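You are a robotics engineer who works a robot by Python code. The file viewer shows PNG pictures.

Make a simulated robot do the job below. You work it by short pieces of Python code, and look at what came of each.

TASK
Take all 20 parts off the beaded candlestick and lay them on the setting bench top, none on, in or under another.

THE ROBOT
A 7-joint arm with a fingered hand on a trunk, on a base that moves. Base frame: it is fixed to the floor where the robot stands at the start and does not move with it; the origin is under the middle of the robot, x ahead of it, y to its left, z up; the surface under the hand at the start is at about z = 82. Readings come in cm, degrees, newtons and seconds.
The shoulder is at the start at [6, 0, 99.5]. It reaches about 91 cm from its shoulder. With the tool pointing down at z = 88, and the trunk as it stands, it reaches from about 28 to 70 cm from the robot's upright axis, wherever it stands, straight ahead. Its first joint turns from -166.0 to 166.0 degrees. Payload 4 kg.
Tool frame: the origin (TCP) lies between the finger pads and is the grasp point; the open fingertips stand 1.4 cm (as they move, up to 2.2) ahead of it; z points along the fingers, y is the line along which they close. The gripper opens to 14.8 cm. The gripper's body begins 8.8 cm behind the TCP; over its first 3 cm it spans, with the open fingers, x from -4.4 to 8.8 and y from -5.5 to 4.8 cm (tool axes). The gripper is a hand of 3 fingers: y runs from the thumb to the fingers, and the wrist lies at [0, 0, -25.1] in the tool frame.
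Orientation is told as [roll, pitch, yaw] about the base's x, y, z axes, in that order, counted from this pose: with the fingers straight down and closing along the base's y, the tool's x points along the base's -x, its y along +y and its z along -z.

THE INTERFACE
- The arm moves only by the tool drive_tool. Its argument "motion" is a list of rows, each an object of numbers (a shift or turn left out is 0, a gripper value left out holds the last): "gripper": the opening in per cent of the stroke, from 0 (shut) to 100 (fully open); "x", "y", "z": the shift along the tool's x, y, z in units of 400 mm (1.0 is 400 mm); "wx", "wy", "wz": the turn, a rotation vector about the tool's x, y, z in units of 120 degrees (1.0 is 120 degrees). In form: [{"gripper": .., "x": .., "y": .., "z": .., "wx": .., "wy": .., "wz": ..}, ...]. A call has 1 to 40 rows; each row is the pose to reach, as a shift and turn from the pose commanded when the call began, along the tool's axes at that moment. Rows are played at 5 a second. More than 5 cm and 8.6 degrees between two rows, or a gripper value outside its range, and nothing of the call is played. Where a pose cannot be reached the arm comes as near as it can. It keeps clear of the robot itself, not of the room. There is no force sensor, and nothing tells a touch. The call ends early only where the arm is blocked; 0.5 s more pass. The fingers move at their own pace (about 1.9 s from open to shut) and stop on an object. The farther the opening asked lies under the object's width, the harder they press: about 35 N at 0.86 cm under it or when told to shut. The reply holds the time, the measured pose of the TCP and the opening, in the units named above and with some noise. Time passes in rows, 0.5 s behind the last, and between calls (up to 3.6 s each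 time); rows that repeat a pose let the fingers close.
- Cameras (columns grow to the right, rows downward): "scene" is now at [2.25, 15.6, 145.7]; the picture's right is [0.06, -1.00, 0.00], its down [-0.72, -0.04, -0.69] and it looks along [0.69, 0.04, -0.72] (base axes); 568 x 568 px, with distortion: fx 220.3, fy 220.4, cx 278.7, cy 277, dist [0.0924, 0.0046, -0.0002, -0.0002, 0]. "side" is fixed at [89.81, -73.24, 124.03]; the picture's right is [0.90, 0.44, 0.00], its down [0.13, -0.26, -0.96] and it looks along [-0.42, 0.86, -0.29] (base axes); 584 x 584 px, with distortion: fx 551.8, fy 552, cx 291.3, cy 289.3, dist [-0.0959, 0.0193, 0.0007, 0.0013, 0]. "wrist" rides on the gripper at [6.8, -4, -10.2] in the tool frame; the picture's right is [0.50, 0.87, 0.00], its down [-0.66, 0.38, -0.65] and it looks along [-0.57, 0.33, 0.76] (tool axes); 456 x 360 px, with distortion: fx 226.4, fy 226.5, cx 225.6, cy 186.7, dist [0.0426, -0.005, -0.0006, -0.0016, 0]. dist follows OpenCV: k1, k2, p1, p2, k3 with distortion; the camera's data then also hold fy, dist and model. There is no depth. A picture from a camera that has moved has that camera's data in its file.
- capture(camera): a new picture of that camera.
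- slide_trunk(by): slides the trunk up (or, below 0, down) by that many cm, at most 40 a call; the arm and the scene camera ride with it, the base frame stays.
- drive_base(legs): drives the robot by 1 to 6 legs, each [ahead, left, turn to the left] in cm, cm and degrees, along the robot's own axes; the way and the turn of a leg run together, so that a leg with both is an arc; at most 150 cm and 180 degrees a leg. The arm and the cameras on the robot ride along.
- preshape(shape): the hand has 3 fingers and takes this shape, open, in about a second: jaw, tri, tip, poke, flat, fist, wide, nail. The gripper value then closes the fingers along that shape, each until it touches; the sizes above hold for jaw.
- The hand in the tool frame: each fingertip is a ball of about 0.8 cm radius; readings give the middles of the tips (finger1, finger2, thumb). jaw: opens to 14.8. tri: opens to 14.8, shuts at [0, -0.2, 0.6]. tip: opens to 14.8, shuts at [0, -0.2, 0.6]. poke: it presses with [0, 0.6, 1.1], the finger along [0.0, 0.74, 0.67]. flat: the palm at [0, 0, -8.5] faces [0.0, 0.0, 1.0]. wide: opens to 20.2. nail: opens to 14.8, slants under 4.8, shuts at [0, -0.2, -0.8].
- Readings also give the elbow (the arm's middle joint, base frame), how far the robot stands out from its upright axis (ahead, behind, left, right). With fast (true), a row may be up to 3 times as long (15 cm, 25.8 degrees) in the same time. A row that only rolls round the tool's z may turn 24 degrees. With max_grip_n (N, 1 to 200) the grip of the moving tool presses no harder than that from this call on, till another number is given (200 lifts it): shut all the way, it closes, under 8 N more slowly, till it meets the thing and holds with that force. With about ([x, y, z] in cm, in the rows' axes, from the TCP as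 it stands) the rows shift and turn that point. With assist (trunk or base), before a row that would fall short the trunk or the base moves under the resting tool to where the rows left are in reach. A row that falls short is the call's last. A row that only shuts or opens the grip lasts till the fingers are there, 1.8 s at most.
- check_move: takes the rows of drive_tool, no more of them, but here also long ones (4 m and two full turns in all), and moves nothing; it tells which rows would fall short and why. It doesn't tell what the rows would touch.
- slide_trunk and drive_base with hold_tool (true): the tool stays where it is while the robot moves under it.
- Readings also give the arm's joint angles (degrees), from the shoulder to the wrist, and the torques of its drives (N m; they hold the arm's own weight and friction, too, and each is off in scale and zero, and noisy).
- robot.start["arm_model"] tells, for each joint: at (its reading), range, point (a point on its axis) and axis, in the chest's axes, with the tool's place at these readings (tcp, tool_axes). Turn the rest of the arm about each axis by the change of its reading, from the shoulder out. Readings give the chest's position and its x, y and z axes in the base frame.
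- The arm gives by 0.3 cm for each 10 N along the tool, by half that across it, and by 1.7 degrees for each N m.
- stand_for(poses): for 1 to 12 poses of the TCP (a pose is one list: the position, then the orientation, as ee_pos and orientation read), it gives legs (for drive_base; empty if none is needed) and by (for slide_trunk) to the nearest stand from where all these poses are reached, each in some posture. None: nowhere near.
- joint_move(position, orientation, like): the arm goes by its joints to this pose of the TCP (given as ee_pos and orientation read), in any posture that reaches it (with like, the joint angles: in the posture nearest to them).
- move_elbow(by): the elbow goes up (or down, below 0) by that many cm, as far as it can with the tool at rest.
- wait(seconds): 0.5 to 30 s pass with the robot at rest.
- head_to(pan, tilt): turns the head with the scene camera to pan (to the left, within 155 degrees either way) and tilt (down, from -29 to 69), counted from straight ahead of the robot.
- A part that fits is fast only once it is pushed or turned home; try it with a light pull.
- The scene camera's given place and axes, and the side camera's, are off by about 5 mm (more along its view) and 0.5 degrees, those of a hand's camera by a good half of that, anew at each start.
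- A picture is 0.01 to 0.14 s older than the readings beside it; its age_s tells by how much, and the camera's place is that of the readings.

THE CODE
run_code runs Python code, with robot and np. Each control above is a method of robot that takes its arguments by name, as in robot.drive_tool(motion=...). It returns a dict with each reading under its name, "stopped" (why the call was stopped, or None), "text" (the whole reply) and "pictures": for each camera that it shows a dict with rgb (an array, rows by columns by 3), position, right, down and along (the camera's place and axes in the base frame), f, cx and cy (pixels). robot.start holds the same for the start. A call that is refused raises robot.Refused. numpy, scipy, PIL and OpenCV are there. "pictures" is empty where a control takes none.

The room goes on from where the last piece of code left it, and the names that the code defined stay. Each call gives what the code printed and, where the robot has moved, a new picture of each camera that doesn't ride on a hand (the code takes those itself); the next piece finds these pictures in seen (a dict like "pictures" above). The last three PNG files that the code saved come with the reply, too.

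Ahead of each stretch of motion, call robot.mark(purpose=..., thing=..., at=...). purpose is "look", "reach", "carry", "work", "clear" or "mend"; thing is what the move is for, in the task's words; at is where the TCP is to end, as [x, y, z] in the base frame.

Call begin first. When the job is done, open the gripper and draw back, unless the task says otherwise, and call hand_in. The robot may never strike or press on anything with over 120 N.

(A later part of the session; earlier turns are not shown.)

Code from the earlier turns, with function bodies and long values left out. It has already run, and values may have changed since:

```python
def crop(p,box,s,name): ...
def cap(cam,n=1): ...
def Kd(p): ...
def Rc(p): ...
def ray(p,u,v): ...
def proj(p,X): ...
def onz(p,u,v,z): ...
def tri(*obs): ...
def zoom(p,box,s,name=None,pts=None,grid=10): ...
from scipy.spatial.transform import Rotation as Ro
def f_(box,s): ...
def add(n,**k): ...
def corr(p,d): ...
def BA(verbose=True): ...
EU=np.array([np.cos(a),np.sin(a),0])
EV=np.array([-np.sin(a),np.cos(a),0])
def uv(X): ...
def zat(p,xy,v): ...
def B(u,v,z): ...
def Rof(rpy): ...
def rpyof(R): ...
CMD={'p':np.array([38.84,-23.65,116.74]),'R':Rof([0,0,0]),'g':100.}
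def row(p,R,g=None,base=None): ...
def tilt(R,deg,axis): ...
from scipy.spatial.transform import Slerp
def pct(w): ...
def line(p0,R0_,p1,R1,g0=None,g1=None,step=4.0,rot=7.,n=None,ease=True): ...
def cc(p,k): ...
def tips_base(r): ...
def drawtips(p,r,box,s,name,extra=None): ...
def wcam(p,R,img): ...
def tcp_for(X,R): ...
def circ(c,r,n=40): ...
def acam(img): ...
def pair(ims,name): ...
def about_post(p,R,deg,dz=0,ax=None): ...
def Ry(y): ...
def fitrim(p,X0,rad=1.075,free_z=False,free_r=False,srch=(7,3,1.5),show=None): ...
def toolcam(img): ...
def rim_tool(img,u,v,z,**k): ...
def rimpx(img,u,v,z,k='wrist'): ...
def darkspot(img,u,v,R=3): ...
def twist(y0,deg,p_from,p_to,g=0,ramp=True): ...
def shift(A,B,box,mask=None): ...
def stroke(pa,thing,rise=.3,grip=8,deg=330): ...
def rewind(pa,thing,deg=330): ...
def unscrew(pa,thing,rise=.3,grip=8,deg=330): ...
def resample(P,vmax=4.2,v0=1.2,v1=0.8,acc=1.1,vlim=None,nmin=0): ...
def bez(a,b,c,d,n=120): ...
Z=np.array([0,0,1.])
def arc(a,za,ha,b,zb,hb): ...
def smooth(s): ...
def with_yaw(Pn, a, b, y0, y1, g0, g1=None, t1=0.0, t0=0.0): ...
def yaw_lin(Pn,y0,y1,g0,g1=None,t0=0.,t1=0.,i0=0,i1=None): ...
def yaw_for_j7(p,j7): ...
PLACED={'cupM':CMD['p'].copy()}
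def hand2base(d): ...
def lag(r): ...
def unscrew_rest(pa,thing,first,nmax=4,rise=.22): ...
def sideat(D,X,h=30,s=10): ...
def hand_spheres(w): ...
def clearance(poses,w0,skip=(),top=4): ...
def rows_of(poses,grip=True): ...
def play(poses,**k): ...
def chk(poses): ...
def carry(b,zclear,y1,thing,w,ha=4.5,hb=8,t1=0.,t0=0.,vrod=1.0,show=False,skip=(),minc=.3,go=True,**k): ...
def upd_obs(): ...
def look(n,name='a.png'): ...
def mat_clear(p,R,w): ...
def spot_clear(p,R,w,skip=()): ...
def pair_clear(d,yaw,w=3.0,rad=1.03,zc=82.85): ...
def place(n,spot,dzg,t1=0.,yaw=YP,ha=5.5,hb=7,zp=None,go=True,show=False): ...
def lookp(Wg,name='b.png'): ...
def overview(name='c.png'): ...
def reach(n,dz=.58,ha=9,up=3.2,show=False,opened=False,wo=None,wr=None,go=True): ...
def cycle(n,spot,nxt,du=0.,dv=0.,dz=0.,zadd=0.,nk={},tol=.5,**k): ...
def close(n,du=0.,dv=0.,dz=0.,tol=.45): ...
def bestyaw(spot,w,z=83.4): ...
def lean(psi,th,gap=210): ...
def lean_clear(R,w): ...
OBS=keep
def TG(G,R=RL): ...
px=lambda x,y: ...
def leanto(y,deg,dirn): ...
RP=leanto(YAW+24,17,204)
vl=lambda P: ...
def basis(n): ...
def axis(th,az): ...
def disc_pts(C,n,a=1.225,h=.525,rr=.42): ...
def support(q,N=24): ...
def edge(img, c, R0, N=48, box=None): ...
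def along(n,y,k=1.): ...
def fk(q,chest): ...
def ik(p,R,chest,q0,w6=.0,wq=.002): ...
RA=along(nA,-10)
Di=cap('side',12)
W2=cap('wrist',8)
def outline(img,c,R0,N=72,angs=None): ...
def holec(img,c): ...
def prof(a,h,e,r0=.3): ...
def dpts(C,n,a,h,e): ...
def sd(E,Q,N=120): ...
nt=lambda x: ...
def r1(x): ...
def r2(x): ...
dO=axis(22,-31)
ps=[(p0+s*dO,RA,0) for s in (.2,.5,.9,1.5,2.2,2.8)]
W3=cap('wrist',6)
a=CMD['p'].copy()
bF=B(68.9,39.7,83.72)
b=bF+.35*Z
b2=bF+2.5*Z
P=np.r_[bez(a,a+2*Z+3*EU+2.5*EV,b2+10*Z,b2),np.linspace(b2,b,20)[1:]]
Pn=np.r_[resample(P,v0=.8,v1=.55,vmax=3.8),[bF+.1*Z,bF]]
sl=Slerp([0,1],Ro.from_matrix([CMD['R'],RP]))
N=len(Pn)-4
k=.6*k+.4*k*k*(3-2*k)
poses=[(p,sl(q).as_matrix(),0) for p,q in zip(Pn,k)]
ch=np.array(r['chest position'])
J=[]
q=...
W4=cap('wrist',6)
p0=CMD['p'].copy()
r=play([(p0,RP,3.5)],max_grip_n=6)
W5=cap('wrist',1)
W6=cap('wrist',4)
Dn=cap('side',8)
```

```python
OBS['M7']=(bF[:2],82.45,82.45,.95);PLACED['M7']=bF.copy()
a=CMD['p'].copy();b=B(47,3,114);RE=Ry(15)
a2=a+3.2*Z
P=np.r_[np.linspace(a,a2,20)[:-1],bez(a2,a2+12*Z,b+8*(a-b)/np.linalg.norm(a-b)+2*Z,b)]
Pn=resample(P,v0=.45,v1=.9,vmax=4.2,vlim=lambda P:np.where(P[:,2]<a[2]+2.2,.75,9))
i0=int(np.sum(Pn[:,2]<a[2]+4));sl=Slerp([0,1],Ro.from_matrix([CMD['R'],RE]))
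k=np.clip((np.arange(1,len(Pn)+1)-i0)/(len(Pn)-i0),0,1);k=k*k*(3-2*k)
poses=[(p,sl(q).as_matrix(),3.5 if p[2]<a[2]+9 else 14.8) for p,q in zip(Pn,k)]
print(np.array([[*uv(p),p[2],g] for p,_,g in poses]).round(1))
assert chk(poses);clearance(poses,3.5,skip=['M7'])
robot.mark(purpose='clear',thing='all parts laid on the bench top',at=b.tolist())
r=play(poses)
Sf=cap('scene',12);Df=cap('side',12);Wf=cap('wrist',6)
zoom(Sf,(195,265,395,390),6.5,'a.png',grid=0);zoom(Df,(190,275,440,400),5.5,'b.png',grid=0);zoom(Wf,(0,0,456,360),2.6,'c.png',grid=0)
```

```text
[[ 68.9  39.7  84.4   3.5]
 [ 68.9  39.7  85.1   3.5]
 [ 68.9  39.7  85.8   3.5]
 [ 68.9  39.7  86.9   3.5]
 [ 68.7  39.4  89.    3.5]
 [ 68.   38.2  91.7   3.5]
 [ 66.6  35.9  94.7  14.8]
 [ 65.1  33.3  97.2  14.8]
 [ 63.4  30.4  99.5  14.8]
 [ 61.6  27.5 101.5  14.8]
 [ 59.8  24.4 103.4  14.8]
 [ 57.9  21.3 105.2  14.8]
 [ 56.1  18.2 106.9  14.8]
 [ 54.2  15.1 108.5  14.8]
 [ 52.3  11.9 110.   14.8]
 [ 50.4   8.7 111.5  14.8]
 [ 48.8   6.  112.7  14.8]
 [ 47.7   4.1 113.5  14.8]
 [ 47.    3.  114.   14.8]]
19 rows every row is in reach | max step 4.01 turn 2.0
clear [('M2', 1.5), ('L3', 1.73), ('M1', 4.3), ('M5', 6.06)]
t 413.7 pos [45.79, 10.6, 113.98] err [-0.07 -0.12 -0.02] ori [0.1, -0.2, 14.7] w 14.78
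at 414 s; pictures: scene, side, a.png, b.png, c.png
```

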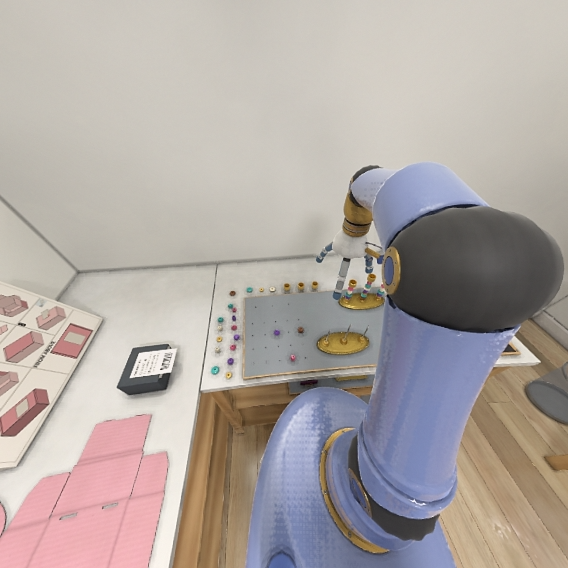

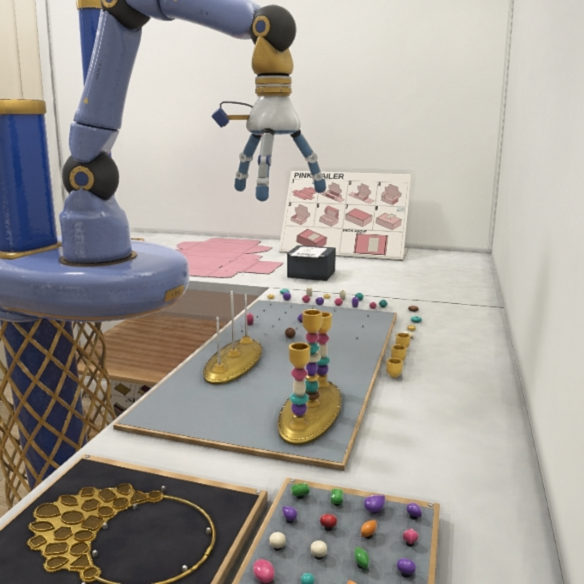

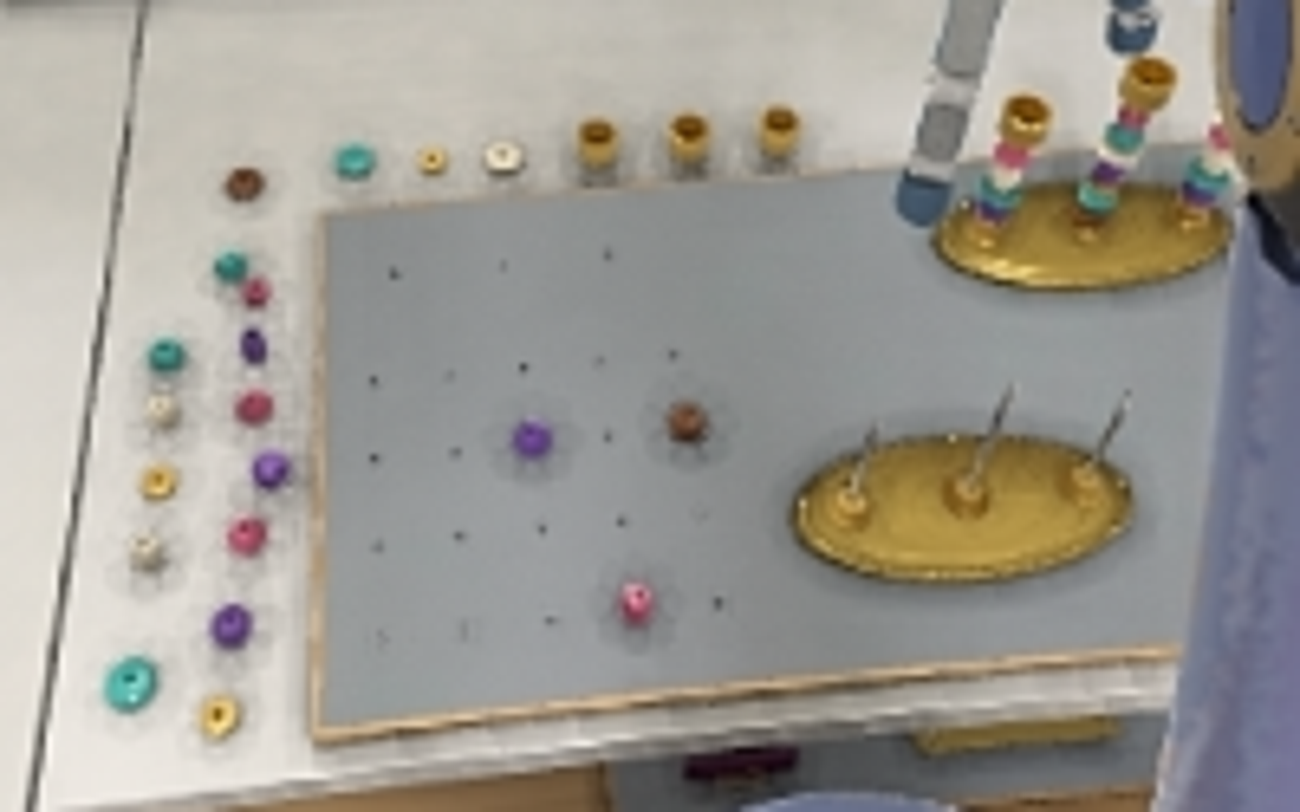

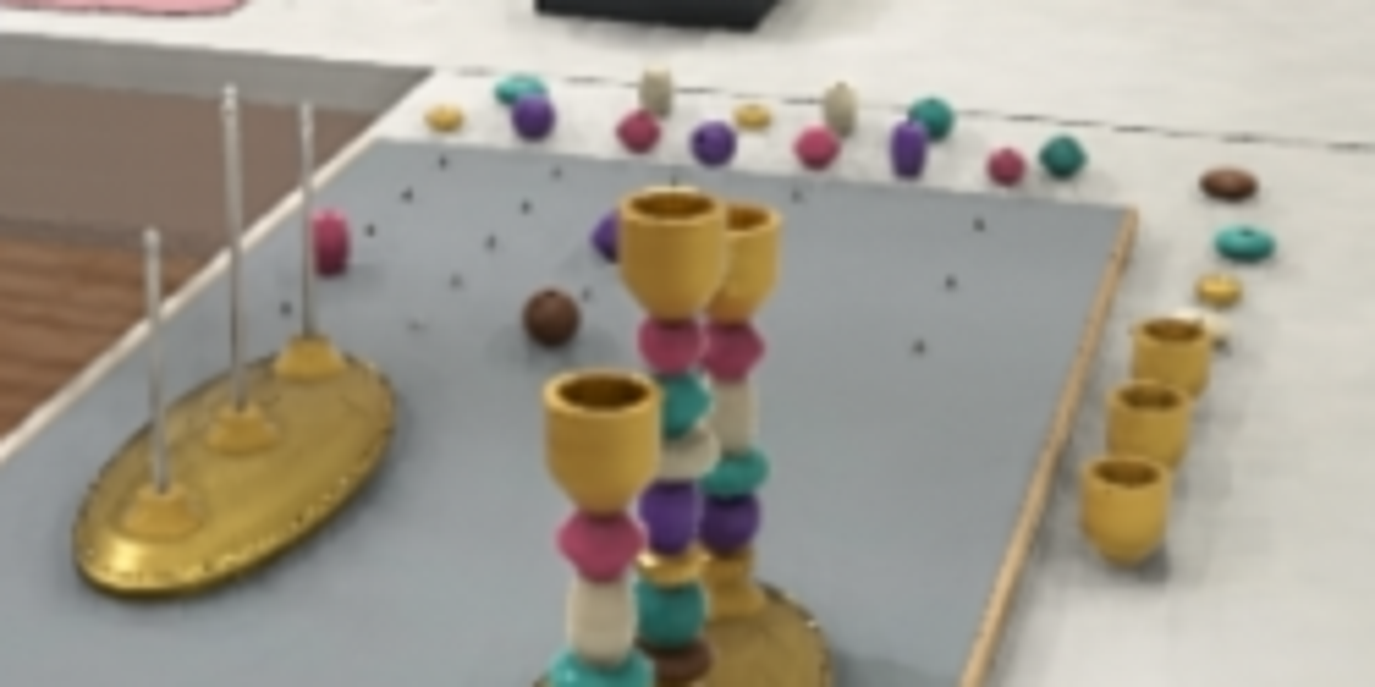

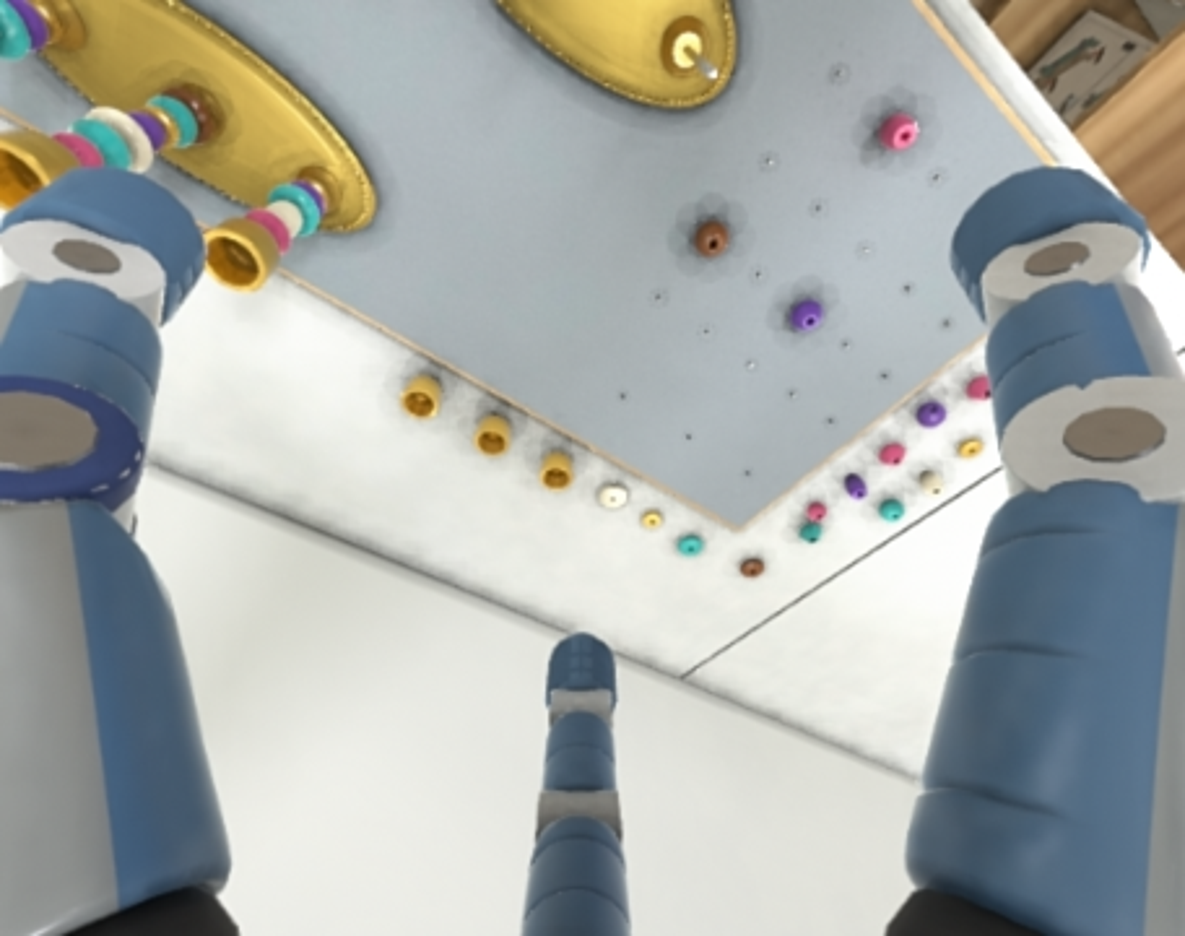

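Request:
hand_in()

```text
Handed in.
```

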